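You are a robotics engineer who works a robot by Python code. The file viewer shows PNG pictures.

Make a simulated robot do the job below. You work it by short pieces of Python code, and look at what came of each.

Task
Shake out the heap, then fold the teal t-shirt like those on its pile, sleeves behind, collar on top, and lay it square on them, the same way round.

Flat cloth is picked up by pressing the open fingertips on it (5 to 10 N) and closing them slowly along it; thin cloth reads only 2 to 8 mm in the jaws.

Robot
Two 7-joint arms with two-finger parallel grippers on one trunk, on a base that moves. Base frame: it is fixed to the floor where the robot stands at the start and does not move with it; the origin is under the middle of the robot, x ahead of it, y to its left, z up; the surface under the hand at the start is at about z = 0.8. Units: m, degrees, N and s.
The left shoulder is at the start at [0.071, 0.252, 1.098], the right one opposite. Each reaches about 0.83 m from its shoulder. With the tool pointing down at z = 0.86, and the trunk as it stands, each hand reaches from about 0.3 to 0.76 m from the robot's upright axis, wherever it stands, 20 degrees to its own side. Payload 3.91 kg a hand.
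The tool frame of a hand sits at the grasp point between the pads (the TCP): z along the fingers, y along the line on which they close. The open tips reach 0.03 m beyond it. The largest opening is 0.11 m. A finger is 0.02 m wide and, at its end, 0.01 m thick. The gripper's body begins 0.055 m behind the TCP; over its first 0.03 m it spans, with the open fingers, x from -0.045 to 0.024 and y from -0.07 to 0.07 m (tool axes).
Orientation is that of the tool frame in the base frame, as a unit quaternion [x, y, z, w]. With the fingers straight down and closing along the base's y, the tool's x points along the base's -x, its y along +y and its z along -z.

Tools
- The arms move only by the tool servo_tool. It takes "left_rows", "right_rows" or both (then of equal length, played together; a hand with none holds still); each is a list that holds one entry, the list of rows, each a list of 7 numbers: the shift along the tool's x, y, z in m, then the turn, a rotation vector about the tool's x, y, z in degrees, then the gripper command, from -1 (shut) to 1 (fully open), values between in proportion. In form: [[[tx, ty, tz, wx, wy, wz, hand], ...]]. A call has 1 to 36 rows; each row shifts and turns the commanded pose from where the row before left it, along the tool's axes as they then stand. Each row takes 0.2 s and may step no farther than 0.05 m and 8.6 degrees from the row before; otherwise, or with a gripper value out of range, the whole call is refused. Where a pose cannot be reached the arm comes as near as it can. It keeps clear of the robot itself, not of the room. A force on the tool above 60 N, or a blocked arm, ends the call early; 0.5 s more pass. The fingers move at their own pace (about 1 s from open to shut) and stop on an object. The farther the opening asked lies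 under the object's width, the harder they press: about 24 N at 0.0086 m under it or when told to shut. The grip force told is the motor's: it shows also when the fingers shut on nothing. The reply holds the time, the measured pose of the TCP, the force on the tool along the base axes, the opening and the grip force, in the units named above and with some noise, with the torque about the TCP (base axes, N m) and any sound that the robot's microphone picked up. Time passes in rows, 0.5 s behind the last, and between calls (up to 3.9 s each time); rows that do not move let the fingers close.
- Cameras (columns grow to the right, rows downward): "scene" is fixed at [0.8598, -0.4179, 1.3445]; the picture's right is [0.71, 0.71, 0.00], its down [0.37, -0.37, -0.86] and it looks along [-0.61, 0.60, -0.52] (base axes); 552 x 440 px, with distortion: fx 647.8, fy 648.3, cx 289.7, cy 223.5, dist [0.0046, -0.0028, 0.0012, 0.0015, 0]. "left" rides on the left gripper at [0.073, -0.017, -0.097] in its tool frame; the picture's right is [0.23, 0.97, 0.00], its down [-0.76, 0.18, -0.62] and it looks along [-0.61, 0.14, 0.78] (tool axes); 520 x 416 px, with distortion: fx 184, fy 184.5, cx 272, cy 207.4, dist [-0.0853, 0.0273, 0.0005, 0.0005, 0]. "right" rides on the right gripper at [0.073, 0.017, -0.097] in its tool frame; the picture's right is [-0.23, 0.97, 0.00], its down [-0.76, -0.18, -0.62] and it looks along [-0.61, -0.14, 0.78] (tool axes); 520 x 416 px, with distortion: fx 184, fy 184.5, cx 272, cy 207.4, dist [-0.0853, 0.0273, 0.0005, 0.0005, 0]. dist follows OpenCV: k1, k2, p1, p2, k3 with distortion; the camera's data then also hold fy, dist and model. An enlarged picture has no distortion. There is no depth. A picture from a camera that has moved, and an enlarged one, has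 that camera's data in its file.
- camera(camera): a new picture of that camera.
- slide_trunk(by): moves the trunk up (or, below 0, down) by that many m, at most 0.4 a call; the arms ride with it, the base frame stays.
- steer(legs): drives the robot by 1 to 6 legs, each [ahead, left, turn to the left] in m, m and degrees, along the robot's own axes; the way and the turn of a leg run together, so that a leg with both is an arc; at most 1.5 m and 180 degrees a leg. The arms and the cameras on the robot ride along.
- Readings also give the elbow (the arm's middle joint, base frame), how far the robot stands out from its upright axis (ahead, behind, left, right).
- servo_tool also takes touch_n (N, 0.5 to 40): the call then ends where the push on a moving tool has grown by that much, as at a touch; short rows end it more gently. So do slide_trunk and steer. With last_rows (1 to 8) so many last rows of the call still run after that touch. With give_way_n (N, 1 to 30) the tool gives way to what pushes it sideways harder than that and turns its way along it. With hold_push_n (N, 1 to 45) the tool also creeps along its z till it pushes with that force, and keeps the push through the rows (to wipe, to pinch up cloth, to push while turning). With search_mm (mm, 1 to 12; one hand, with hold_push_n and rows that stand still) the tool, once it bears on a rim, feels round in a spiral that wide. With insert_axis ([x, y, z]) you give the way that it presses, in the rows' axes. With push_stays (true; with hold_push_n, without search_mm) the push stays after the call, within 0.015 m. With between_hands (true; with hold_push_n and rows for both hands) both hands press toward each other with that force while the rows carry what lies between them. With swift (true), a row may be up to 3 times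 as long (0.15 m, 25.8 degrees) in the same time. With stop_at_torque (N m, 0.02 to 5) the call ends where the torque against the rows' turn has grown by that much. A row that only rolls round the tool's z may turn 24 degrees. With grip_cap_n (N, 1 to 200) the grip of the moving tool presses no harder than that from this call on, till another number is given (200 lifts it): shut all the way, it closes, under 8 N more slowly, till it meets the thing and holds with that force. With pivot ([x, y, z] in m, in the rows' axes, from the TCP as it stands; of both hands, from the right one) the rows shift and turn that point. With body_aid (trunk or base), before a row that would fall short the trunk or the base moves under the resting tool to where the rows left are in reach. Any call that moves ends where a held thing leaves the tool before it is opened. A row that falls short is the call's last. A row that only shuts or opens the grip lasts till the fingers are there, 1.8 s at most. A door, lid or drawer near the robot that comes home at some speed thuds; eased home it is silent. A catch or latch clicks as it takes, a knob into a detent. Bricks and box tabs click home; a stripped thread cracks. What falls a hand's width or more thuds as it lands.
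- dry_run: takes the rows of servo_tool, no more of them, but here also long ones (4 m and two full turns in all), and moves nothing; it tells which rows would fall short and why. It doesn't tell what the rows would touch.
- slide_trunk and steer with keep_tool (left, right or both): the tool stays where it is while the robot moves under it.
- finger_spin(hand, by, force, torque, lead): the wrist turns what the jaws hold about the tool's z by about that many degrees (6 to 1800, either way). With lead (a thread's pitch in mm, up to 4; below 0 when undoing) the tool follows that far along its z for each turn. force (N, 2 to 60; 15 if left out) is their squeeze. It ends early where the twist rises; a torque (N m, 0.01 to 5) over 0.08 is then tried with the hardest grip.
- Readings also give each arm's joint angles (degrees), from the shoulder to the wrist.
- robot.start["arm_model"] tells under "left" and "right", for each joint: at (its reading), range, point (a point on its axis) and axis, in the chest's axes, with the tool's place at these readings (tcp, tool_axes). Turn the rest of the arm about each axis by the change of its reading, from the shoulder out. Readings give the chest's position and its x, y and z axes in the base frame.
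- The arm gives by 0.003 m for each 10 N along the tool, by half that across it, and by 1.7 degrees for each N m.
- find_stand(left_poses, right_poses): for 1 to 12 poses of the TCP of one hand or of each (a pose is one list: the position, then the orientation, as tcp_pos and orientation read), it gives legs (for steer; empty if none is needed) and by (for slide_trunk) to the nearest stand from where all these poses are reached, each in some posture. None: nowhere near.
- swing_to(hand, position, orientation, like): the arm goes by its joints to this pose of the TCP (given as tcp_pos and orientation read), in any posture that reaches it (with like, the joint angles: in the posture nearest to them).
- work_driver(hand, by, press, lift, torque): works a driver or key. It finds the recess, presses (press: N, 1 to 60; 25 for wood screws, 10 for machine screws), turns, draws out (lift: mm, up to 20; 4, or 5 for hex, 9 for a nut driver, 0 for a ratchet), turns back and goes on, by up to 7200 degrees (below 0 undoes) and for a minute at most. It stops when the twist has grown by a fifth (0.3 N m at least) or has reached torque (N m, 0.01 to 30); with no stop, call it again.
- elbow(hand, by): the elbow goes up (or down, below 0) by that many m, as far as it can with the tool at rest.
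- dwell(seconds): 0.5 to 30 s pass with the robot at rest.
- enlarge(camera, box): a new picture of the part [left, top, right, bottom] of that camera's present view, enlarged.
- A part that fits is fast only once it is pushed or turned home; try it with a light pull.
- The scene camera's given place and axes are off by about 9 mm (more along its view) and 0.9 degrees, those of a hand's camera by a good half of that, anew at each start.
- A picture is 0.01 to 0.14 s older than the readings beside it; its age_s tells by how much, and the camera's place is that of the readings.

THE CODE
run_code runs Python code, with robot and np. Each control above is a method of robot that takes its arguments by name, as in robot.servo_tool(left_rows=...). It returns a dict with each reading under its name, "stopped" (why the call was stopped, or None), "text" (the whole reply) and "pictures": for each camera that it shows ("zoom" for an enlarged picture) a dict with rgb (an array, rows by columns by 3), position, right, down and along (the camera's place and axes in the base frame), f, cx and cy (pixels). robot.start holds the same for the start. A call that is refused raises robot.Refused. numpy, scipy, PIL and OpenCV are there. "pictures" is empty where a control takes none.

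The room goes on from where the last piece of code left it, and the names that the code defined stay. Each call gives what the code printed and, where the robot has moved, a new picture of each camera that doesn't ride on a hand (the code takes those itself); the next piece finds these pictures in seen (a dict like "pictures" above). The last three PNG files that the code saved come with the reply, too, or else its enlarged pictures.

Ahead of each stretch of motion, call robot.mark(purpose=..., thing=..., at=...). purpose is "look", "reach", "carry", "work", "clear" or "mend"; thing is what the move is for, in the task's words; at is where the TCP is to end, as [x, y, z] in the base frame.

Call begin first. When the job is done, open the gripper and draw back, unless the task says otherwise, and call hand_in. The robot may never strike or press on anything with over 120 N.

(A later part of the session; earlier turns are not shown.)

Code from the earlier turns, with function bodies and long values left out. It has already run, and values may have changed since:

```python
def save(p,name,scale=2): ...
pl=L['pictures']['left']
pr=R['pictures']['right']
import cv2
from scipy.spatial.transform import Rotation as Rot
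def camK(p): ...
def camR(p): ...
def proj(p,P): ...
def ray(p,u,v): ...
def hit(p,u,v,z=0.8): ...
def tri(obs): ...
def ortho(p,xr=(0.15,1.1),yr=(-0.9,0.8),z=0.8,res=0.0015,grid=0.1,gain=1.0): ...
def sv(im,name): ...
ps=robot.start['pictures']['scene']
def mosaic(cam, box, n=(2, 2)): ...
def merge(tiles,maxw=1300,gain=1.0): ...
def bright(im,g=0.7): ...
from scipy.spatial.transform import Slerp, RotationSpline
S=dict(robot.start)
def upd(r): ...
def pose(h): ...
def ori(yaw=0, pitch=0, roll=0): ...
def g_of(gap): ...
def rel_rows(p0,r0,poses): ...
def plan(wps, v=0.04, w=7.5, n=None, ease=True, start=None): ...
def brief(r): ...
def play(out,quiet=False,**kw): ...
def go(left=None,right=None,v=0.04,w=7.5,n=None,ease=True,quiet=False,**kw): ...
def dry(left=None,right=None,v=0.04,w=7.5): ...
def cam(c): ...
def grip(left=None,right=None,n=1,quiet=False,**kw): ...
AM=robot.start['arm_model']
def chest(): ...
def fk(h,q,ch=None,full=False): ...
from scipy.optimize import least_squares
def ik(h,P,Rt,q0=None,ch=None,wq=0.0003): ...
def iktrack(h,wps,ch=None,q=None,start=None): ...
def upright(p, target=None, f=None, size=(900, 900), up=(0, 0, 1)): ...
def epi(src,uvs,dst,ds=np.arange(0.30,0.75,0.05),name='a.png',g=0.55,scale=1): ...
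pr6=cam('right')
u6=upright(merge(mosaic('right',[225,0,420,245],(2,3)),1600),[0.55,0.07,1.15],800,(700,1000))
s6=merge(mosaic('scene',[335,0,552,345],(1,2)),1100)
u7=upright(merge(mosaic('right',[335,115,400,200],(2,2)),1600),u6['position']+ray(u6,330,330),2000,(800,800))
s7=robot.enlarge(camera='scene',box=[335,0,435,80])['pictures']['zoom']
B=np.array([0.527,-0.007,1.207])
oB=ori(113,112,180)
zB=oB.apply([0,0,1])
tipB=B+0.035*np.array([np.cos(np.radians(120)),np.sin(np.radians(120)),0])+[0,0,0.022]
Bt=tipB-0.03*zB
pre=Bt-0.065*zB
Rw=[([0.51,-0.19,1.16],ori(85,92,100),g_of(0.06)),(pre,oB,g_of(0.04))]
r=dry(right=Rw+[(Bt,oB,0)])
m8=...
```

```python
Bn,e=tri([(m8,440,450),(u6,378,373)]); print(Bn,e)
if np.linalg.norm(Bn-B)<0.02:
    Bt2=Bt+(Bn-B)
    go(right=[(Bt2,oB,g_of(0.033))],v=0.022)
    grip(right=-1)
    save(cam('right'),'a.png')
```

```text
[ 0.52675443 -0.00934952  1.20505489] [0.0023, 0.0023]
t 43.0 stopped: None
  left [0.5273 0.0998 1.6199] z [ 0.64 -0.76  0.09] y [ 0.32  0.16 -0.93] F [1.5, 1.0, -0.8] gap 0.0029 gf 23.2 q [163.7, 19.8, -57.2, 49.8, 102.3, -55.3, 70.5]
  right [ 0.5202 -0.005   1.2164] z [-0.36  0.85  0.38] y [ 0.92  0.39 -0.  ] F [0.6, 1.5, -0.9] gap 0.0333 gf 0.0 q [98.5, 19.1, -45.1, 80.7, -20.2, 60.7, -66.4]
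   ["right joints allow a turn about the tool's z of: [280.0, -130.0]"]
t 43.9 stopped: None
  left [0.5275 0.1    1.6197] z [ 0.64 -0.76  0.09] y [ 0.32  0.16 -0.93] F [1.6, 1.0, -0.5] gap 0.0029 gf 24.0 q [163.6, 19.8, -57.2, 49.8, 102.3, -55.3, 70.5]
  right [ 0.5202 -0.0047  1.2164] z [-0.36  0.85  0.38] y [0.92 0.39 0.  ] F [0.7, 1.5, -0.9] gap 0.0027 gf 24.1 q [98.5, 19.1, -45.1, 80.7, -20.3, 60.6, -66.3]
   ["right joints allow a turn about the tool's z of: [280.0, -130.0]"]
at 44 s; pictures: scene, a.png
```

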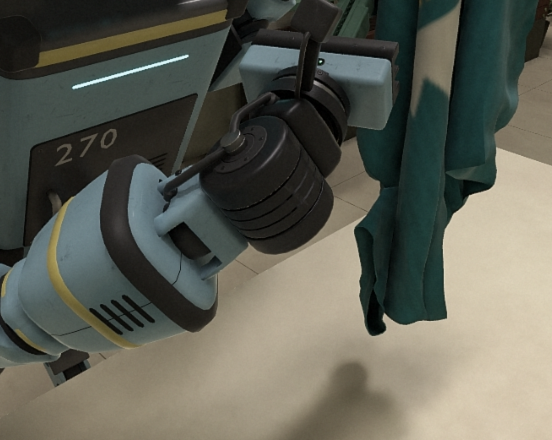

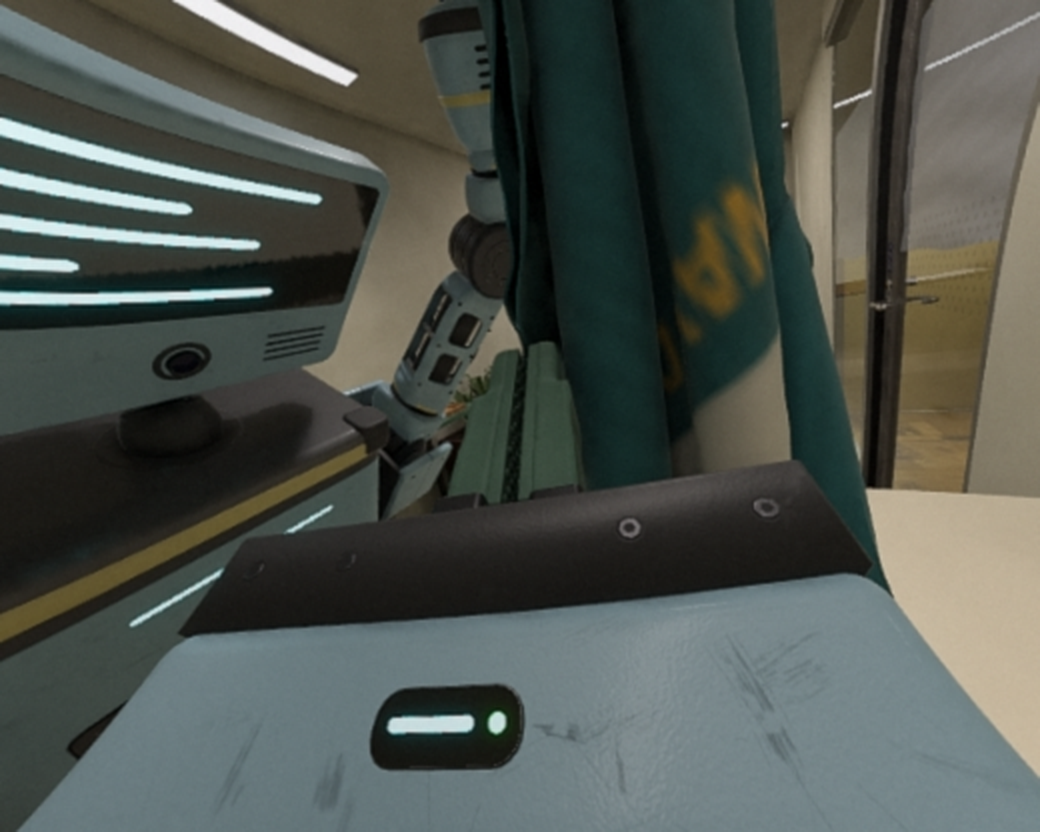

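```python
def hemori(h,head,phi,tau):
    # head: where the print faces (deg); phi: cloth leaves the fingers this far from straight down toward that heading; tau: tilt toward the other hand
    f=np.array([np.cos(np.radians(head)),np.sin(np.radians(head)),0]); l=np.array([-f[1],f[0],0])
    u=l if h=='right' else -l
    s=np.sin(np.radians(phi))*f+np.array([0,0,-np.cos(np.radians(phi))])
    z=np.cos(np.radians(tau))*s+np.sin(np.radians(tau))*u; x=np.cos(np.radians(tau))*u-np.sin(np.radians(tau))*s
    return Rot.from_matrix(np.array([x,np.cross(z,x),z]).T)
def tcp_for(tip,r,d=0.03): return np.array(tip,float)-r.apply([0,0,d])
def tip(h): p,r=pose(h); return p+r.apply([0,0,0.03])
print(np.linalg.norm(tip('left')-tip('right')),S['stands out'])
oL=hemori('left',0,60,50); oR=hemori('right',0,60,45)
oLm=Slerp([0,1],Rot.concatenate([pose('left')[1],oL]))(0.5); oRm=Slerp([0,1],Rot.concatenate([pose('right')[1],oR]))(0.5)
Lw=[(tcp_for([0.53,0.17,1.58],oLm),oLm,-1),(tcp_for([0.52,0.22,1.51],oL),oL,-1)]
Rw=[(tcp_for([0.51,-0.11,1.33],oRm),oRm,-1),(tcp_for([0.52,-0.17,1.51],oR),oR,-1)]
r=dry(left=Lw,right=Rw); iktrack('left',Lw); iktrack('right',Rw)
# robot's legs by symmetry
def symm(p,uvR,uvL):
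    r1=ray(p,*uvR); r2=ray(p,*uvL); o=p['position']
    A_=np.array([[r1[0],-r2[0]],[r1[2],-r2[2]],[r1[1],r2[1]]]); t=np.linalg.lstsq(A_,np.array([0,0,-2*o[1]]),rcond=None)[0]
    return np.round(o+r1*t[0],3),np.round(o+r2*t[1],3)
print(symm(ps,(25,305),(133,258)),symm(ps,(88,358),(187,298)))
print('knee',tri([(pl,543/2,12/2),(pr,523/2,8/2)]),[np.round(hit(pl,543/2,25/2,z),3) for z in (0.2,0.4,0.6)],[np.round(hit(pr,523/2,18/2,z),3) for z in (0.2,0.4,0.6)])
print('sleeve bottom',tri([(s6,115,853),(pr6,577/2,20/2)]),tri([(s6,115,853),(pr6,475/2,80/2)]))
```

```text
0.4002435411855679 [0.64, 0.3, 0.42, 0.42]
15 rows: every row is in reach
0 [0.52 0.11 1.62] [164.  21. -57.  50. 103. -58.  73.] 0.0 0.0
4 [0.51 0.2  1.57] [165.  30. -58.  50. 110. -76.  89.] 0.0 0.0
8 [0.5  0.24 1.52] [163.  36. -59.  54. 115. -85. 104.] 0.0 0.0
0 [ 0.52 -0.02  1.22] [100.  22. -45.  82. -22.  60. -66.] 0.0 0.0
4 [ 0.51 -0.11  1.29] [114.  38. -46.  87. -33.  63. -61.] 0.0 0.0
8 [ 0.51 -0.16  1.37] [134.  43. -50.  82. -49.  70. -58.] 0.0 0.0
12 [ 0.5  -0.19  1.49] [157.  36. -57.  66. -67.  81. -64.] 0.0 0.0
14 [ 0.5  -0.19  1.52] [163.  32. -59.  59. -72.  83. -68.] 0.0 0.0
(array([-0.114, -0.111,  0.628]), array([-0.111,  0.111,  0.623])) (array([ 0.085, -0.101,  0.627]), array([0.079, 0.101, 0.633]))
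knee (array([-0.56374224, -0.09400254, -3.2920865 ]), [0.0219, 0.0219]) [array([0.139, 0.114, 0.2  ]), array([0.174, 0.125, 0.4  ]), array([0.208, 0.135, 0.6  ])] [array([ 0.135, -0.123,  0.2  ]), array([ 0.173, -0.124,  0.4  ]), array([ 0.211, -0.124,  0.6  ])]
sleeve bottom (array([0.52054615, 0.05919937, 0.88327023]), [0.0338, 0.0338]) (array([ 0.57071241, -0.01022121,  0.9050782 ]), [0.0058, 0.0058])
at 45 s; pictures: scene
```

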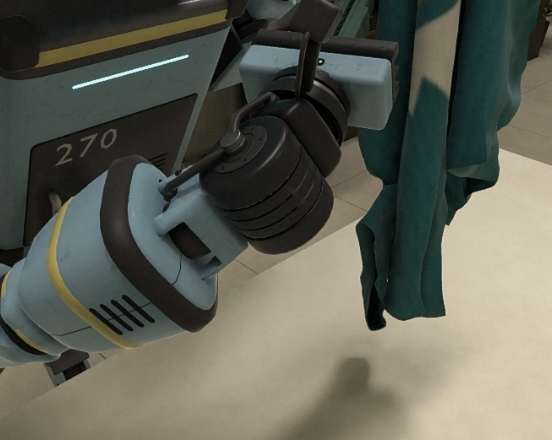

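```python
robot.mark(purpose='work',thing='teal t-shirt: spread and shake out',at=list(Rw[-1][0]))
go(left=Lw,right=Rw,v=0.035)
print(np.linalg.norm(tip('left')-tip('right')))
save(cam('left'),'a.png'); save(cam('right'),'b.png')
```

```text
t 48.8 stopped: None
  left [0.503  0.2425 1.5193] z [ 0.56 -0.77 -0.32] y [-0.5  -0.01 -0.87] F [1.1, 0.4, -0.2] gap 0.0029 gf 23.3 q [160.1, 35.0, -53.0, 54.5, 110.3, -87.4, 105.4]
  right [ 0.5008 -0.1901  1.5211] z [ 0.62  0.7  -0.35] y [0.5  0.   0.87] F [0.5, -1.2, 0.2] gap 0.0025 gf 23.7 q [161.5, 31.3, -55.3, 59.4, -75.2, 84.9, -67.0]
   ["left joints allow a turn about the tool's z of: [280.0, -70.0]", "right joints allow a turn about the tool's z of: [240.0, -100.0]"]
0.38853859905268223
at 50 s; pictures: scene, a.png, b.png
```

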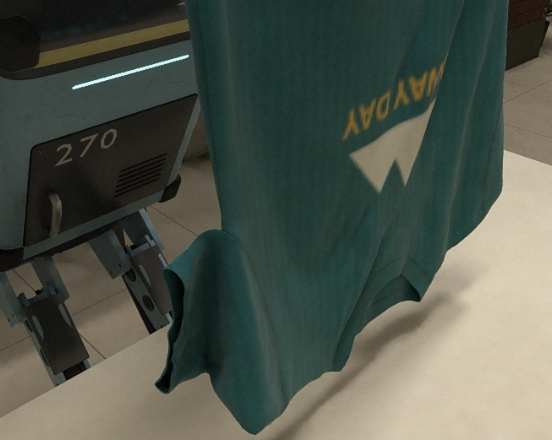

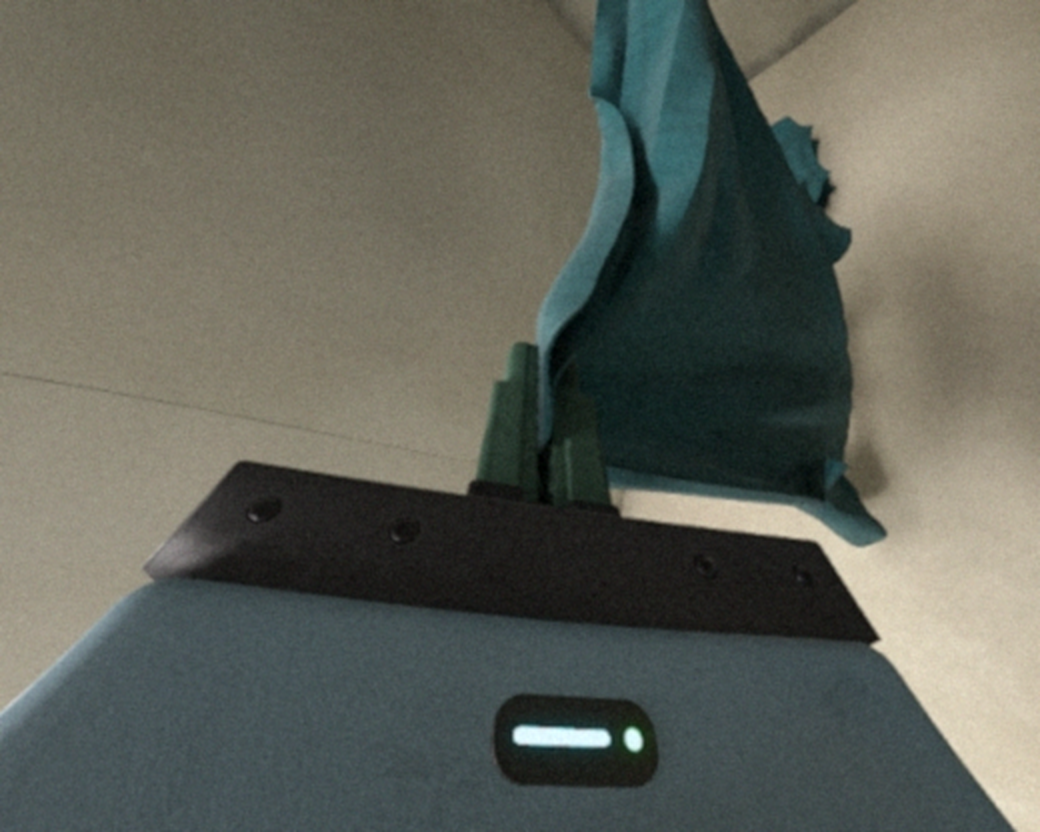

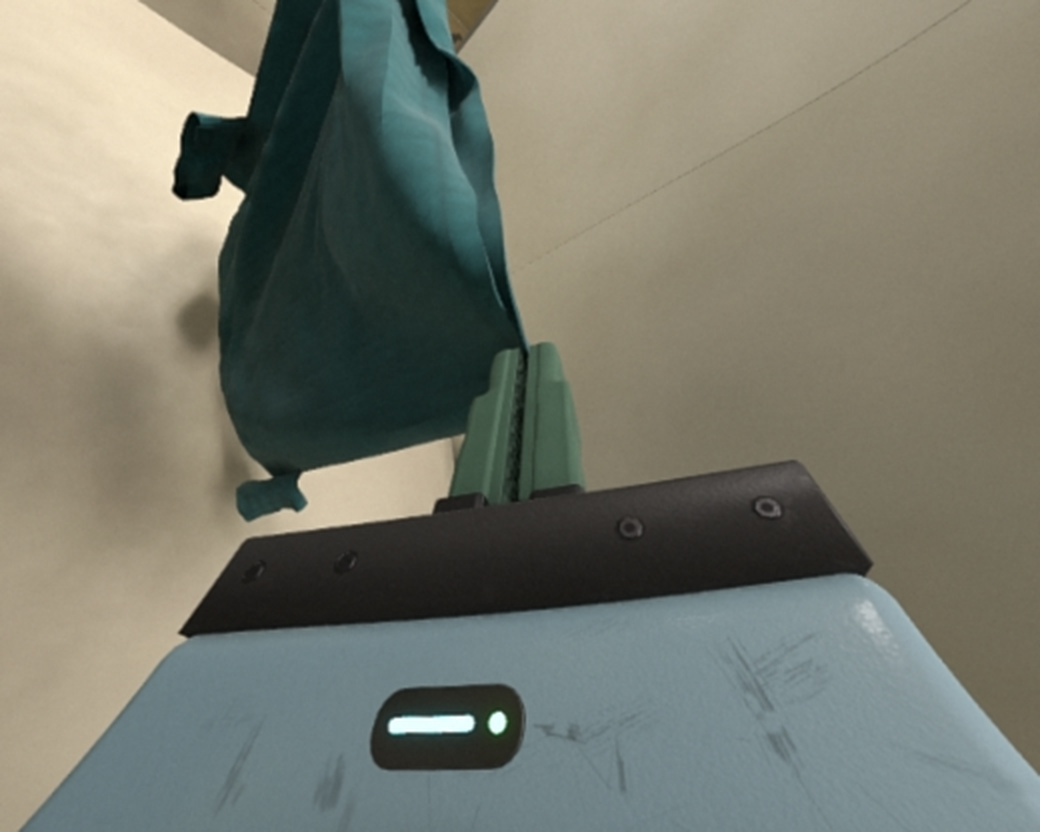

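```python
zr=robot.enlarge(camera='right',box=[220,130,310,250])['pictures']['zoom']
zl=robot.enlarge(camera='left',box=[230,130,320,250])['pictures']['zoom']
sv(np.hstack([bright(zl['rgb'],0.5),bright(zr['rgb'],0.5)]),'a.png')
s9=merge(mosaic('scene',[130,0,552,440],(2,2)),1000); sv(bright(s9['rgb'],0.6),'b.png')
def frontal(p,x0,yr=(-0.45,0.45),zr=(0.8,1.6),res=0.001,name='c.png'):
    ys=np.arange(yr[0],yr[1],res); zs=np.arange(zr[1],zr[0],-res); Y,Z=np.meshgrid(ys,zs)
    uv=proj(p,np.stack([np.full(Y.size,x0),Y.ravel(),Z.ravel()],1)).astype(np.float32)
    im=bright(cv2.remap(p['rgb'],uv[:,0].reshape(Y.shape),uv[:,1].reshape(Y.shape),cv2.INTER_LINEAR),0.6).copy()
    for y in np.arange(-1,1,0.1):
        c=int((y-yr[0])/res); cv2.line(im,(c,0),(c,im.shape[0]),(255,255,0),1); cv2.putText(im,'%.1f'%y,(c,12),0,0.4,(255,0,0),1)
    for z in np.arange(0.8,1.7,0.1):
        c=int((zr[1]-z)/res); cv2.line(im,(0,c),(im.shape[1],c),(255,255,0),1); cv2.putText(im,'%.1f'%z,(0,c),0,0.4,(255,0,0),1)
    sv(im,name)
frontal(s9,0.54,zr=(0.8,1.3))
```

```text
at 55 s; pictures: a.png, b.png, c.png
```

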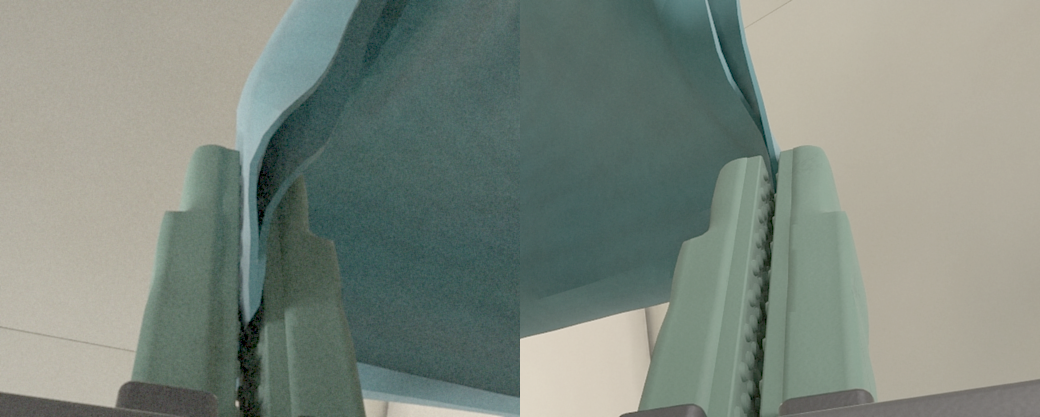

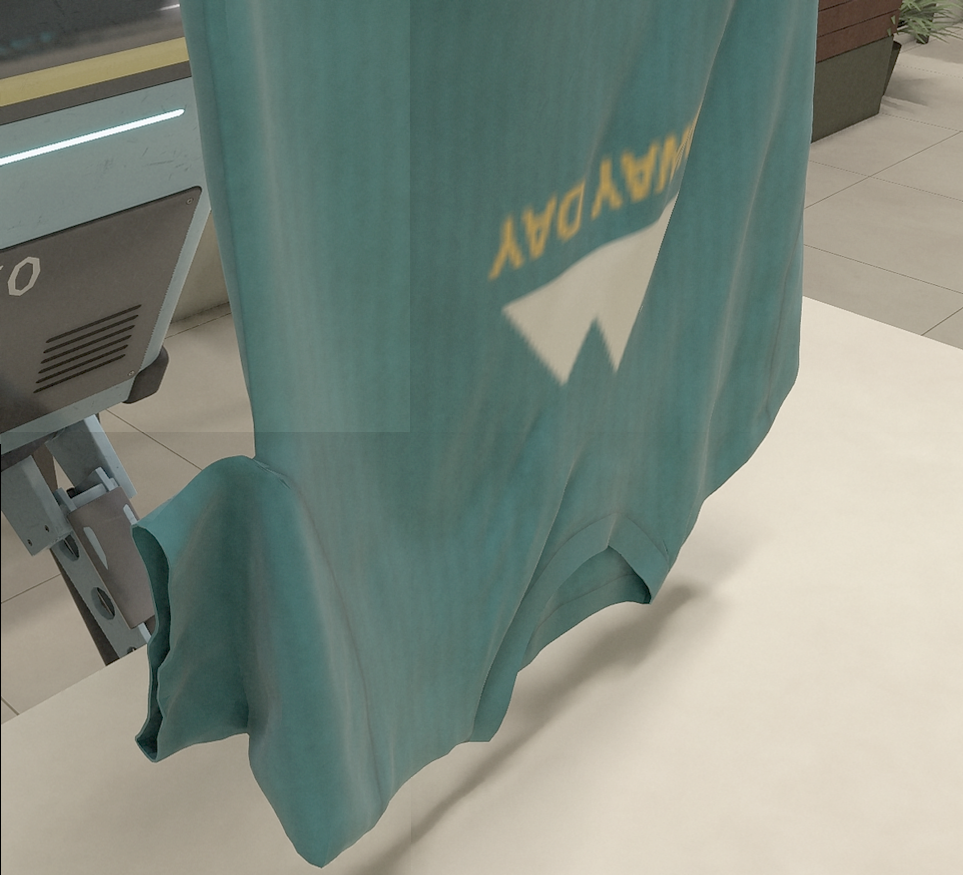

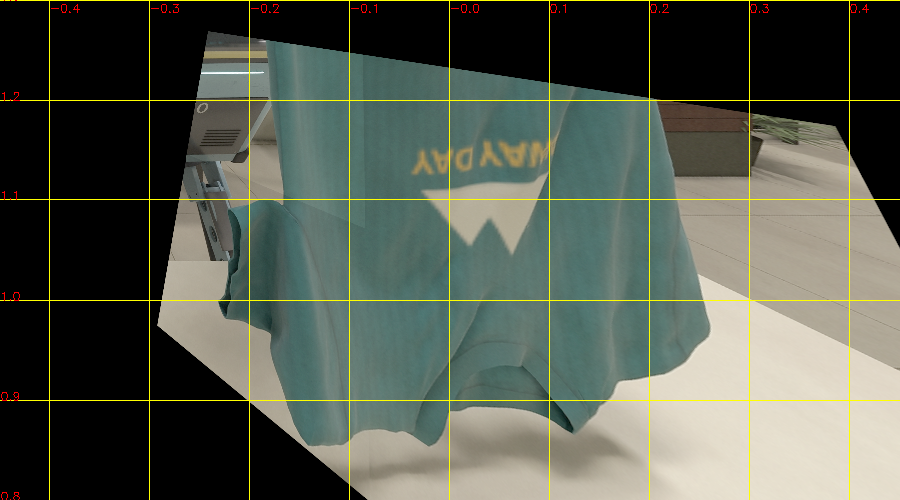

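```python
robot.mark(purpose='work',thing='teal t-shirt: shake out',at=list(pose('right')[0]))
pL,rL=pose('left'); pR,rR=pose('right')
offs=[(0.0,0.0,0.003),(0.0,0,0.007),(0.04,0.015,0.007),(-0.04,-0.03,0.007),(0.04,0.02,0.007),(-0.04,-0.03,0.007),(0.03,0.02,0.007),(0,0,0.007),(0,0,0.007)]
out={'left':[(pL+[a,w,b],rL,-1) for a,b,w in offs],'right':[(pR+[a,-w,b],rR,-1) for a,b,w in offs]}
play(out,swift=True)
print(np.linalg.norm(tip('left')-tip('right')))
```

```text
t 59.8 stopped: None
  left [0.5029 0.2495 1.5199] z [ 0.56 -0.77 -0.32] y [-0.5  -0.01 -0.87] F [1.3, 0.5, 0.0] gap 0.0029 gf 24.0 q [160.4, 35.0, -52.5, 53.2, 110.1, -88.3, 104.4]
  right [ 0.5011 -0.1969  1.5213] z [ 0.61  0.7  -0.35] y [0.5  0.   0.87] F [0.3, -1.1, 0.4] gap 0.0025 gf 24.3 q [160.4, 30.7, -51.6, 58.5, -77.7, 87.1, -67.4]
   ["left joints allow a turn about the tool's z of: [270.0, -70.0]", "right joints allow a turn about the tool's z of: [240.0, -100.0]"]
0.40230792469958876
at 60 s; pictures: scene
```

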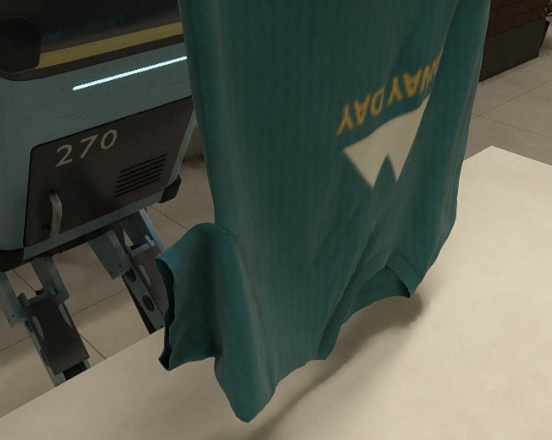

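```python
save(cam('left'),'a.png'); save(cam('right'),'b.png')
s9=merge(mosaic('scene',[130,0,552,440],(2,2)),1000); sv(bright(s9['rgb'],0.6),'c.png')
print(S['chest position'],S['chest axes'],S['robot x, y, heading'])
def chest_at(xb,yb,th):
    c,C=chest(); b=S['robot x, y, heading']; Rz0=Rot.from_euler('z',b[2],degrees=True).as_matrix(); Rz=Rot.from_euler('z',th,degrees=True).as_matrix()
    cl=Rz0.T@(c-[b[0],b[1],0]); return Rz@cl+[xb,yb,0],Rz@Rz0.T@C
for th in (40,55,70):
    ch=chest_at(0.02,0,th)
    for nm,z,phi,taus in(('top',1.47,40,(60,0)),('mid',1.15,10,(50,-10)),('bot',0.82,-10,(40,-20))):
        for h,x,tau in(('left',0.41,taus[0]),('right',0.81,taus[1])):
            o=hemori(h,90,phi,tau); ok=[]
            for y in np.arange(-0.3,0.65,0.1):
                q,e,a=ik(h,tcp_for([x,y,z],o),o,None,ch)
                if e<0.003 and a<1: ok.append(round(y,1))
            print(th,nm,h,ok[:1],ok[-1:])
```

```text
[0.0542, 0.0001, 1.1072] [[0.8663, 0.0, -0.4996], [0.0, 1.0, -0.0001], [0.4996, 0.0001, 0.8663]] [0.0007, 0.0014, -0.1]
40 top left [np.float64(0.3)] [np.float64(0.6)]
40 top right [] []
40 mid left [np.float64(0.6)] [np.float64(0.6)]
40 mid right [np.float64(-0.2)] [np.float64(0.1)]
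40 bot left [np.float64(0.5)] [np.float64(0.6)]
40 bot right [np.float64(-0.3)] [np.float64(0.2)]
55 top left [np.float64(0.3)] [np.float64(0.5)]
55 top right [] []
55 mid left [np.float64(0.5)] [np.float64(0.6)]
55 mid right [np.float64(-0.2)] [np.float64(0.2)]
55 bot left [np.float64(0.4)] [np.float64(0.6)]
55 bot right [np.float64(-0.3)] [np.float64(0.3)]
70 top left [np.float64(0.3)] [np.float64(0.4)]
70 top right [] []
70 mid left [np.float64(0.5)] [np.float64(0.6)]
70 mid right [np.float64(-0.2)] [np.float64(0.3)]
70 bot left [np.float64(0.4)] [np.float64(0.5)]
70 bot right [np.float64(-0.3)] [np.float64(0.4)]
at 64 s; pictures: a.png, b.png, c.png
```

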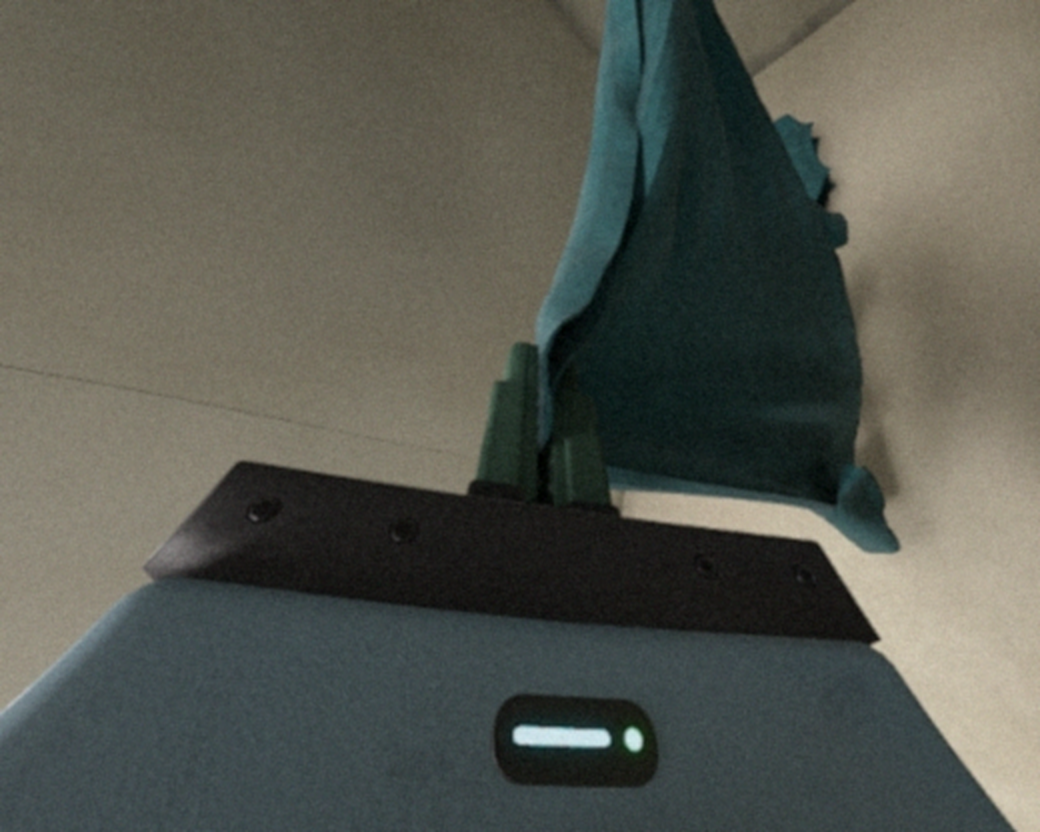

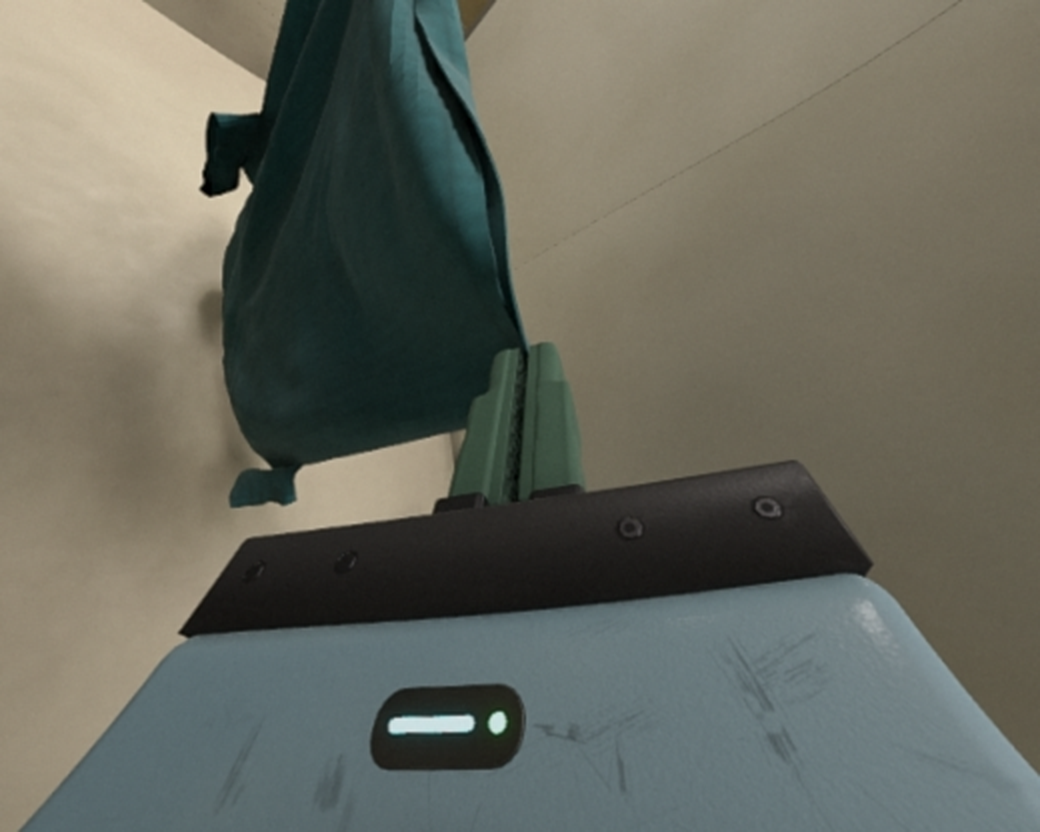

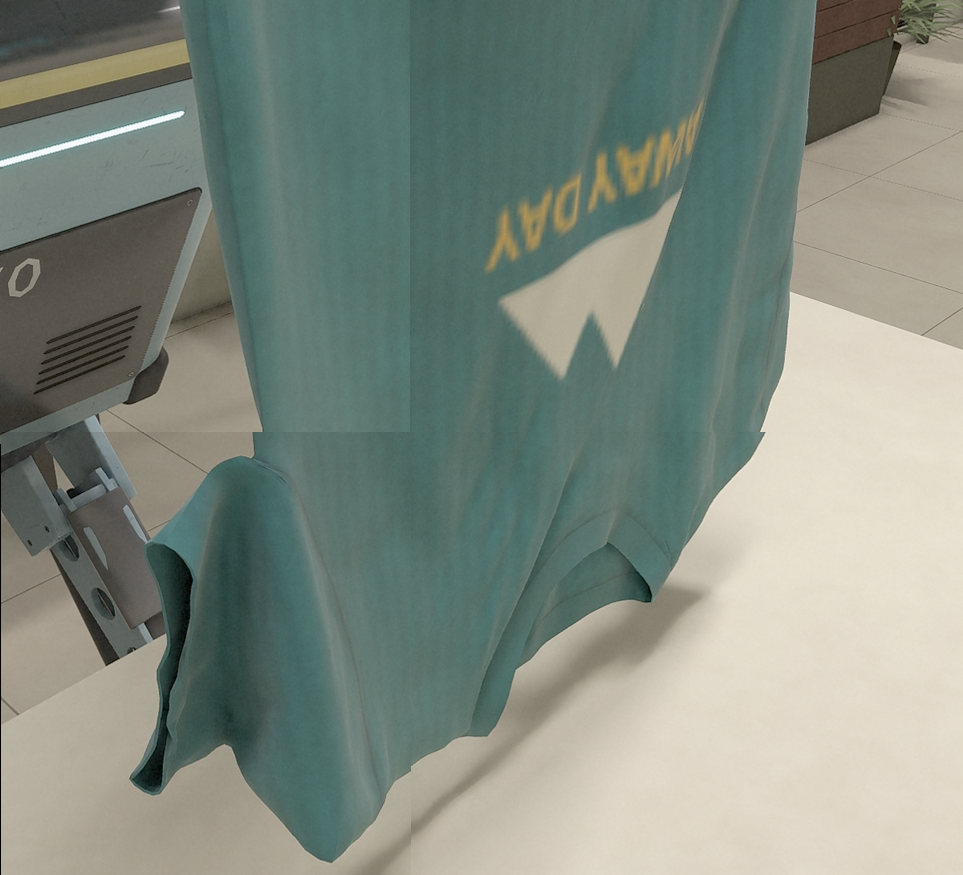

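```python
def softik(h,tp,Rid,q0,ch=None,wy=1.0,wo=0.6,wq=0.002,margin=8):
    rg=np.array(AM[h]['range'],float); q0=np.array(q0,float)
    def f(q):
        p,r,pts,_=fk(h,q,ch,True); e=(Rid.inv()*r).as_rotvec()*[wo,wy,wo]
        return np.concatenate([(p+r.apply([0,0,0.03])-tp)*100,e,wq*(q-q0),[0.03*max(0,30-q[3])],[10*max(0,0.98-pts[3][2])]])
    lo=rg[:,0]+margin; hi=rg[:,1]-margin
    s=least_squares(f,np.clip(q0,lo+.1,hi-.1),bounds=(lo,hi),x_scale=30)
    p,r=fk(h,s.x,ch); return s.x,r,np.linalg.norm(p+r.apply([0,0,0.03])-tp),np.degrees((Rid.inv()*r).as_rotvec())
for sg in (1,-1):
  for th in (55,):
    ch=chest_at(0.02,0,sg*th); near,far=('left','right') if sg>0 else ('right','left')
    print('case',sg,th)
    for h,x in((near,0.41),(far,0.81)):
        q=S[h+'_joint angles']
        for dy,z,phi in((0.16,1.48,70),(0.32,1.32,50),(0.47,1.15,40),(0.30,1.15,30),(0.12,1.15,30),(0.3,0.98,10),(0.47,0.82,0)):
            q,r,e,d=softik(h,np.array([x,sg*dy,z]),hemori(h,90*sg,phi,45 if h=='left' else 30),q,ch)
            print(' ',h,dy,z,np.round(q),round(e,3),np.round(d),'z',np.round(r.apply([0,0,1]),2),'elb',np.round(fk(h,q,ch,True)[2][3],2))
```

```text
case 1 55
  left 0.16 1.48 [162. -15. -52.  83.  38. -85. 164.] 0.0 [14. 25.  9.] z [0.93 0.36 0.08] elb [0.07 0.32 1.32]
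  left 0.32 1.32 [ 140.  -12.  -46.   85.   45. -107.  164.] 0.0 [-4.  3. 13.] z [ 0.74  0.46 -0.49] elb [0.1  0.39 1.23]
  left 0.47 1.15 [ 106.   -2.  -40.   97.   28. -101.  164.] 0.0 [-2. -0.  1.] z [ 0.7   0.44 -0.56] elb [0.07 0.45 1.04]
  left 0.3 1.15 [  99.  -15.  -42.  112.   25. -107.  164.] 0.0 [-2. 13. 18.] z [ 0.84  0.22 -0.5 ] elb [0.12 0.39 1.01]
  left 0.12 1.15 [162. -11. -85.  82. 122. -65. 164.] 0.0 [-39.   2.  35.] z [ 0.44 -0.18 -0.88] elb [0.07 0.34 1.31]
  left 0.3 0.98 [ 162.    2. -129.  104.  151.  -10.  164.] 0.0 [-22.   0.   3.] z [ 0.65 -0.25 -0.72] elb [0.01 0.41 1.31]
  left 0.47 0.82 [ 137.    8. -139.   87.  141.   -2.  159.] 0.0 [-5.  0. -0.] z [ 0.71 -0.08 -0.7 ] elb [0.02 0.48 1.17]
  right 0.16 1.48 [ 144.   51.  -30.   28.  -63.   73. -115.] 0.0 [-44. -15.  12.] z [-0.07  0.93  0.36] elb [ 0.58 -0.07  1.21]
  right 0.32 1.32 [ 133.   43.  -38.   28.  -69.   73. -121.] 0.0 [-41. -16.  10.] z [-0.09  1.   -0.03] elb [ 0.58 -0.01  1.18]
  right 0.47 1.15 [ 118.   31.  -42.   28.  -74.   52. -121.] 0.0 [-46. -22.  15.] z [ 0.05  0.98 -0.17] elb [0.57 0.07 1.11]
  right 0.3 1.15 [ 126.   46.  -47.   29.  -76.   88. -126.] 0.0 [-31. -14.   7.] z [-0.18  0.86 -0.48] elb [ 0.59 -0.01  1.15]
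  right 0.12 1.15 [ 140.   61.  -73.   29.  -62.  107. -136.] 0.0 [-19. -12.   4.] z [-0.28  0.73 -0.62] elb [ 0.59 -0.11  1.17]
  right 0.3 0.98 [ 122.   45.  -77.   29.  -64.   82. -129.] 0.0 [-30. -15.   7.] z [-0.18  0.62 -0.76] elb [ 0.59 -0.    1.11]
  right 0.47 0.82 [ 103.   28.  -77.   26.  -66.   29. -109.] 0.0 [-65. -24.  23.] z [ 0.26  0.78 -0.57] elb [0.55 0.08 1.01]
case -1 55
  right 0.16 1.48 [ 162.  -15.  -58.   87. -152.   86.  -22.] 0.0 [-29.  35. -17.] z [ 0.88 -0.41  0.24] elb [ 0.07 -0.32  1.32]
  right 0.32 1.32 [ 158.  -14.  -65.   69. -119.  107.    4.] 0.0 [-0.  1. -1.] z [ 0.51 -0.66 -0.55] elb [ 0.08 -0.34  1.3 ]
  right 0.47 1.15 [ 134.    5.  -72.   85. -124.   95.    8.] 0.0 [ 1. -1. -0.] z [ 0.49 -0.55 -0.67] elb [ 0.04 -0.47  1.19]
  right 0.3 1.15 [ 137.   -9.  -66.   90. -116.  106.   28.] 0.0 [ 0.  0. -1.] z [ 0.5  -0.43 -0.75] elb [ 0.1  -0.41  1.2 ]
  right 0.12 1.15 [162. -15. -79.  90. -85.  75.  46.] 0.0 [17.  8.  1.] z [ 0.59 -0.13 -0.79] elb [ 0.08 -0.33  1.31]
  right 0.3 0.98 [143.   1. -99. 100. -98.  64.  48.] 0.0 [-0. -1. -0.] z [ 0.49 -0.15 -0.86] elb [ 0.05 -0.44  1.22]
  right 0.47 0.82 [ 121.   13. -107.   82.  -99.   45.   22.] 0.0 [-2.  0.  1.] z [ 0.5  -0.04 -0.86] elb [ 0.01 -0.5   1.1 ]
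  left 0.16 1.48 [138.  50. -25.  28. 130. -70.  71.] 0.0 [ 57. -15. -14.] z [-0.14 -0.83  0.54] elb [0.59 0.06 1.19]
  left 0.32 1.32 [127.  43. -34.  28. 124. -70.  66.] 0.0 [ 54. -16. -14.] z [-0.15 -0.97  0.18] elb [0.59 0.01 1.15]
  left 0.47 1.15 [114.  31. -38.  27. 119. -49.  65.] 0.0 [ 61. -22. -21.] z [ 0.03 -1.   -0.  ] elb [ 0.56 -0.06  1.09]
  left 0.3 1.15 [120.  47. -42.  28. 118. -84.  63.] 0.0 [ 46. -15. -11.] z [-0.25 -0.93 -0.26] elb [0.59 0.02 1.12]
  left 0.12 1.15 [ 124.   62.  -44.   28.  118. -107.   57.] 0.0 [ 36. -15.  -9.] z [-0.35 -0.86 -0.38] elb [0.6  0.11 1.13]
  left 0.3 0.98 [111.  46. -51.  28. 111. -83.  61.] 0.0 [ 45. -17. -11.] z [-0.24 -0.78 -0.58] elb [0.59 0.01 1.08]
  left 0.47 0.82 [ 96.  27. -54.  26. 104. -31.  80.] 0.001 [ 78. -23. -26.] z [ 0.25 -0.84 -0.49] elb [ 0.54 -0.07  0.99]
at 64 s; pictures: none, as the robot has not moved
```

```python
print('plate top',symm(ps,(30,147),(197,95)),'plate bottom',symm(ps,(24,247),(168,187)))
print('chest left low corner',[np.round(ps['position']+ray(ps,180,185)*t,3) for t in(1.0,1.05,1.1,1.15)])
print('wall right',[np.round(hit(pr,u/2,v/2),3) for u,v in((0,335),(120,425),(248,530))],'back',[np.round(hit(pr,u/2,v/2),3) for u,v in((870,498),(1030,480))])
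def to_cur(P,Rw_,base):
    # a world pose as it would stand to the robot at 'base', moved into the robot's present stand
    b=S['robot x, y, heading']; Ra=Rot.from_euler('z',b[2]-base[2],degrees=True)
    return Ra.apply(np.array(P)-[base[0],base[1],0])+[b[0],b[1],0],Ra*Rw_
XC=0.58; HW=0.201
def laypose(y,z,phiL,tauL,phiR,tauR):
    oL=hemori('left',-90,phiL,tauL); oR=hemori('right',-90,phiR,tauR)
    return (tcp_for([XC+HW,y,z],oL),oL),(tcp_for([XC-HW,y,z],oR),oR)
def dryseq(seq,base):
    Lw=[(*to_cur(*l,base),-1) for l,r in seq]; Rw=[(*to_cur(*r,base),-1) for l,r in seq]
    return dry(left=Lw,right=Rw,v=0.08,w=15),Lw,Rw
for th in (-40,-50):
  for d0 in (0.15,0.22):
    seq=[laypose(-d0,1.50,95,15,75,45),laypose(-0.43,1.22,85,10,50,40),laypose(-d0,1.22,70,15,40,40),laypose(-0.43,0.98,65,5,25,35),laypose(-d0,0.98,50,10,20,35),laypose(-0.33,0.82,25,0,0,30)]
    print(th,d0); dryseq(seq,(0.04,0,th))
```

```text
plate top (array([ 0.117, -0.129,  1.013]), array([0.116, 0.129, 1.013])) plate bottom (array([ 0.012, -0.131,  0.818]), array([0.011, 0.131, 0.82 ]))
chest left low corner [array([0.124, 0.079, 0.885]), array([0.087, 0.104, 0.862]), array([0.05 , 0.129, 0.839]), array([0.013, 0.154, 0.816])]
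wall right [array([ 0.368, -0.898,  0.8  ]), array([ 0.53 , -0.909,  0.8  ]), array([ 0.838, -0.916,  0.8  ])] back [array([1.033, 0.378, 0.8  ]), array([1.046, 0.662, 0.8  ])]
-40 0.15
33 rows: left hand would fall short: row 4, 5, 6, 7, 8, 9, 10, 11, 12, 13, 14, 15, 22, 23, 24, 25, 33 (row 4: the arm is stretched; short by 0.036 m and 6.0 degrees; the last pose is in reach with the trunk moved by -0.1 m; with body_aid the robot looks for a place from which the rows are in reach)
right hand would fall short: row 5, 6, 7, 8, 9, 10, 11, 12, 13, 14, 15, 16, 17, 18, 19, 20, 21, 22, 23, 24, 25, 26, 27, 28, 29, 30, 31, 32, 33 (row 5: the arm would meet the robot's body; short by 0.041 m and 9.0 degrees; another posture of the arm reaches the last pose; with body_aid the robot looks for a place from which the rows are in reach)
-40 0.22
26 rows: left hand would fall short: row 3, 4, 5, 6, 7, 8, 9, 10, 11, 12, 18, 19, 20, 26 (row 3: the arm is stretched; short by 0.043 m and 7.0 degrees; the last pose is in reach with the trunk moved by -0.05 m; with body_aid the robot looks for a place from which the rows are in reach)
right hand would fall short: row 5, 6, 7, 8, 9, 10, 11, 12, 13, 14, 15, 16, 17, 18, 19, 20, 21, 22, 23, 24, 25, 26 (row 5: the arm would meet the robot's body; short by 0.016 m and 10.0 degrees; another posture of the arm reaches the last pose; with body_aid the robot looks for a place from which the rows are in reach)
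-50 0.15
36 rows: left hand would fall short: row 4, 5, 6, 7, 8, 9, 10, 11, 14 (row 4: joint 1 at its end (1 is at the shoulder); short by 0.003 m and 0.0 degrees; another posture of the arm reaches the last pose; with body_aid the robot looks for a place from which the rows are in reach)
right hand would fall short: row 5, 6, 7, 8, 9, 10, 11, 12, 13, 14, 15, 16, 17, 18, 19, 20, 21, 22, 23, 24, 25, 26, 27, 28, 29, 30, 31, 32, 33, 34, 35, 36 (row 5: the arm would meet the robot's body; short by 0.031 m and 3.0 degrees; another posture of the arm reaches the last pose; with body_aid the robot looks for a place from which the rows are in reach)
-50 0.22
28 rows: left hand would fall short: row 4, 5, 6, 7, 8, 9, 10, 11, 12 (row 4: joint 1 at its end (1 is at the shoulder); short by 0.042 m and 6.0 degrees; another posture of the arm reaches the last pose; with body_aid the robot looks for a place from which the rows are in reach)
right hand would fall short: row 5, 6, 7, 8, 9, 10, 11, 12, 13, 14, 15, 16, 17, 18, 19, 20, 21, 22, 23, 24, 25, 26, 27, 28 (row 5: the arm would meet the robot's body; short by 0.028 m and 5.0 degrees; another posture of the arm reaches the last pose; with body_aid the robot looks for a place from which the rows are in reach)
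at 69 s; pictures: scene
```

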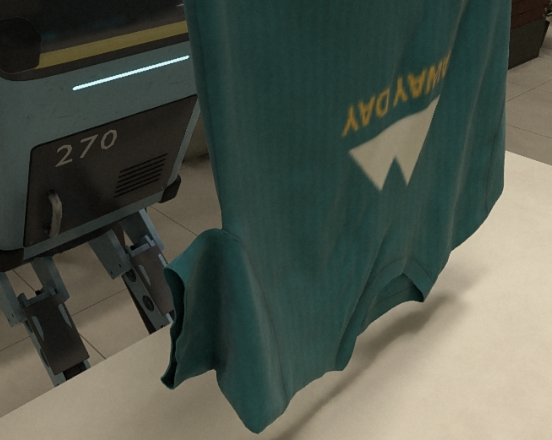

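```python
oL1=ori(-50,95,-75); oR1=ori(60,85,130)
Lw=[([0.51,0.15,1.62],oL1,-1)]; Rw=[([0.52,-0.10,1.36],oR1,-1)]
oL2=ori(-50,108,10); oR2=ori(68,103,180)
Lw2=[([0.51,0.12,1.645],ori(-50,100,-45),-1),([0.50,0.09,1.67],oL2,-1)]; Rw2=[([0.48,-0.24,1.27],ori(62,92,150),g_of(0.06)),([0.45,-0.27,1.06],oR2,g_of(0.07))]
r=dry(left=Lw+Lw2,right=Rw+Rw2); iktrack('left',Lw+Lw2); iktrack('right',Rw+Rw2)
if 'every row' in r['text']:
    robot.mark(purpose='work',thing='teal t-shirt: let one hem corner down, to take the shoulder',at=Rw[-1][0])
    go(left=Lw,right=Rw,quiet=True)
    grip(right=g_of(0.04),quiet=True)
    robot.mark(purpose='reach',thing='teal t-shirt: shoulder',at=Rw2[-1][0])
    go(left=Lw2,right=Rw2)
    print(S['right_elbow'])
```

```text
20 rows: every row is in reach
0 [0.5  0.24 1.53] [161.  34. -52.  53. 109. -86. 102.] 0.0 0.0
4 [0.51 0.17 1.6 ] [163.  26. -51.  52. 101. -68.  84.] 0.0 0.0
8 [0.51 0.13 1.64] [163.  21. -50.  51.  97. -58.  59.] 0.0 0.0
12 [0.51 0.11 1.66] [163.  18. -50.  50.  94. -53.  31.] 0.0 0.0
16 [0.5  0.09 1.67] [163.  17. -49.  51.  91. -48.   5.] 0.0 0.0
18 [0.5  0.09 1.67] [163.  17. -49.  52.  91. -46.  -3.] 0.0 0.0
0 [ 0.51 -0.18  1.5 ] [156.  32. -51.  66. -78.  83. -63.] 0.0 0.0
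4 [ 0.52 -0.1   1.38] [132.  40. -49.  99. -83.  53. -41.] 0.0 0.0
8 [ 0.49 -0.21  1.3 ] [108.  62. -36. 113. -64.  43. -45.] 0.0 0.0
12 [ 0.46 -0.26  1.19] [ 59.  73.  -7. 121. -33.  35. -65.] 0.0 0.0
16 [ 0.45 -0.27  1.06] [ 30.  58.   6. 120. -28.  43. -74.] 0.0 0.0
t 75.9 stopped: None
  left [0.5013 0.0891 1.6701] z [ 0.61 -0.73  0.3 ] y [0.72 0.67 0.16] F [1.5, 1.1, -0.7] gap 0.0029 gf 24.5 q [162.3, 16.5, -48.0, 51.6, 90.0, -47.1, -3.1]
  right [ 0.4493 -0.2685  1.0594] z [0.37 0.9  0.23] y [ 0.93 -0.38 -0.  ] F [0.3, -0.4, 0.6] gap 0.0706 gf 0.0 q [29.1, 62.7, 3.1, 120.5, -20.7, 40.2, -81.7]
   ["left joints allow a turn about the tool's z of: [160.0, -170.0]", "right joints allow a turn about the tool's z of: [290.0, -130.0]"]
[0.099, -0.5489, 0.9469]
at 76 s; pictures: scene
```

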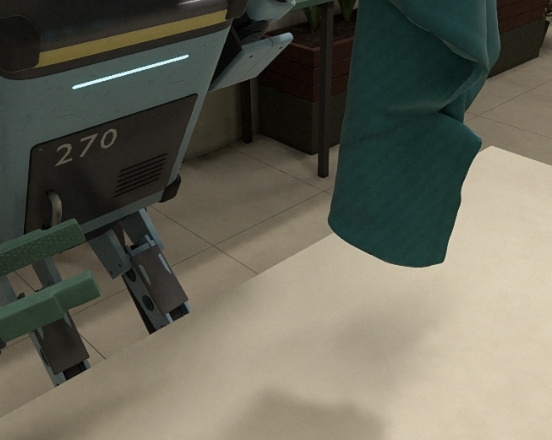

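```python
pr10=cam('right'); save(pr10,'c.png')
u10=upright(merge(mosaic('right',[170,0,370,245],(2,3)),1600),[0.53,0.06,1.15],800,(700,1000))
s10=merge(mosaic('scene',[300,0,552,300],(1,2)),1100)
sv(bright(u10['rgb'],0.5),'a.png'); sv(bright(s10['rgb'],0.55),'b.png')
```

```text
at 77 s; pictures: c.png, a.png, b.png
```

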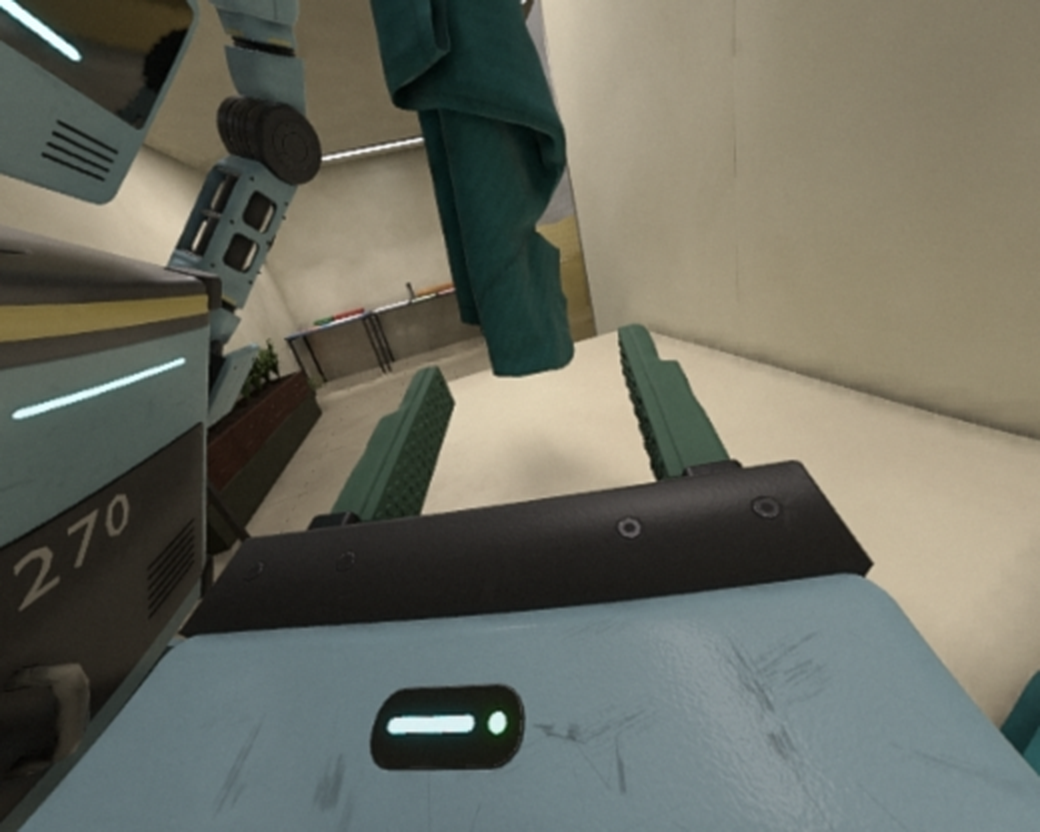

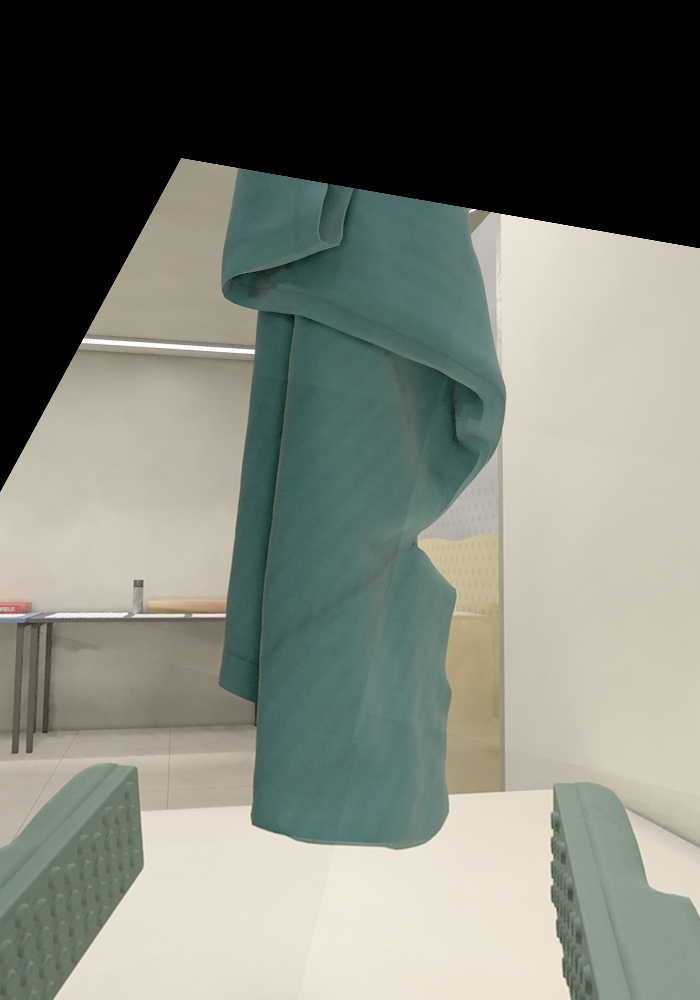

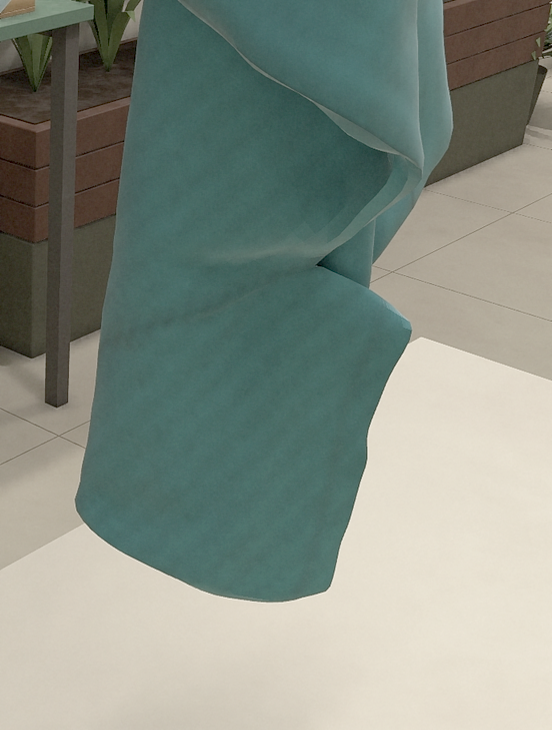

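```python
pl10=cam('left'); sv(cv2.resize(bright(pl10['rgb'],0.6),None,fx=2,fy=2,interpolation=cv2.INTER_CUBIC),'a.png')
print('armpit',tri([(u10,415,543),(s10,317,265)]),'sl bot tip',tri([(u10,455,590),(s10,411,330)]),'sl top tip',tri([(u10,440,832),(s10,330,588)]),'fold',tri([(u10,252,823),(s10,77,510)]))
epi(u10,[(219,685),(255,702),(332,247)],s10,name='b.png',ds=np.arange(0.3,0.6,0.03))
```

```text
armpit (array([0.5693608 , 0.0653914 , 1.12776414]), [0.0018, 0.0018]) sl bot tip (array([0.6029859 , 0.09044638, 1.10055989]), [0.0025, 0.0025]) sl top tip (array([0.58767137, 0.08405063, 0.96161111]), [0.0055, 0.0055]) fold (array([0.47315791, 0.03123627, 0.9849715 ]), [0.0004, 0.0004])
at 77 s; pictures: a.png, b.png
```

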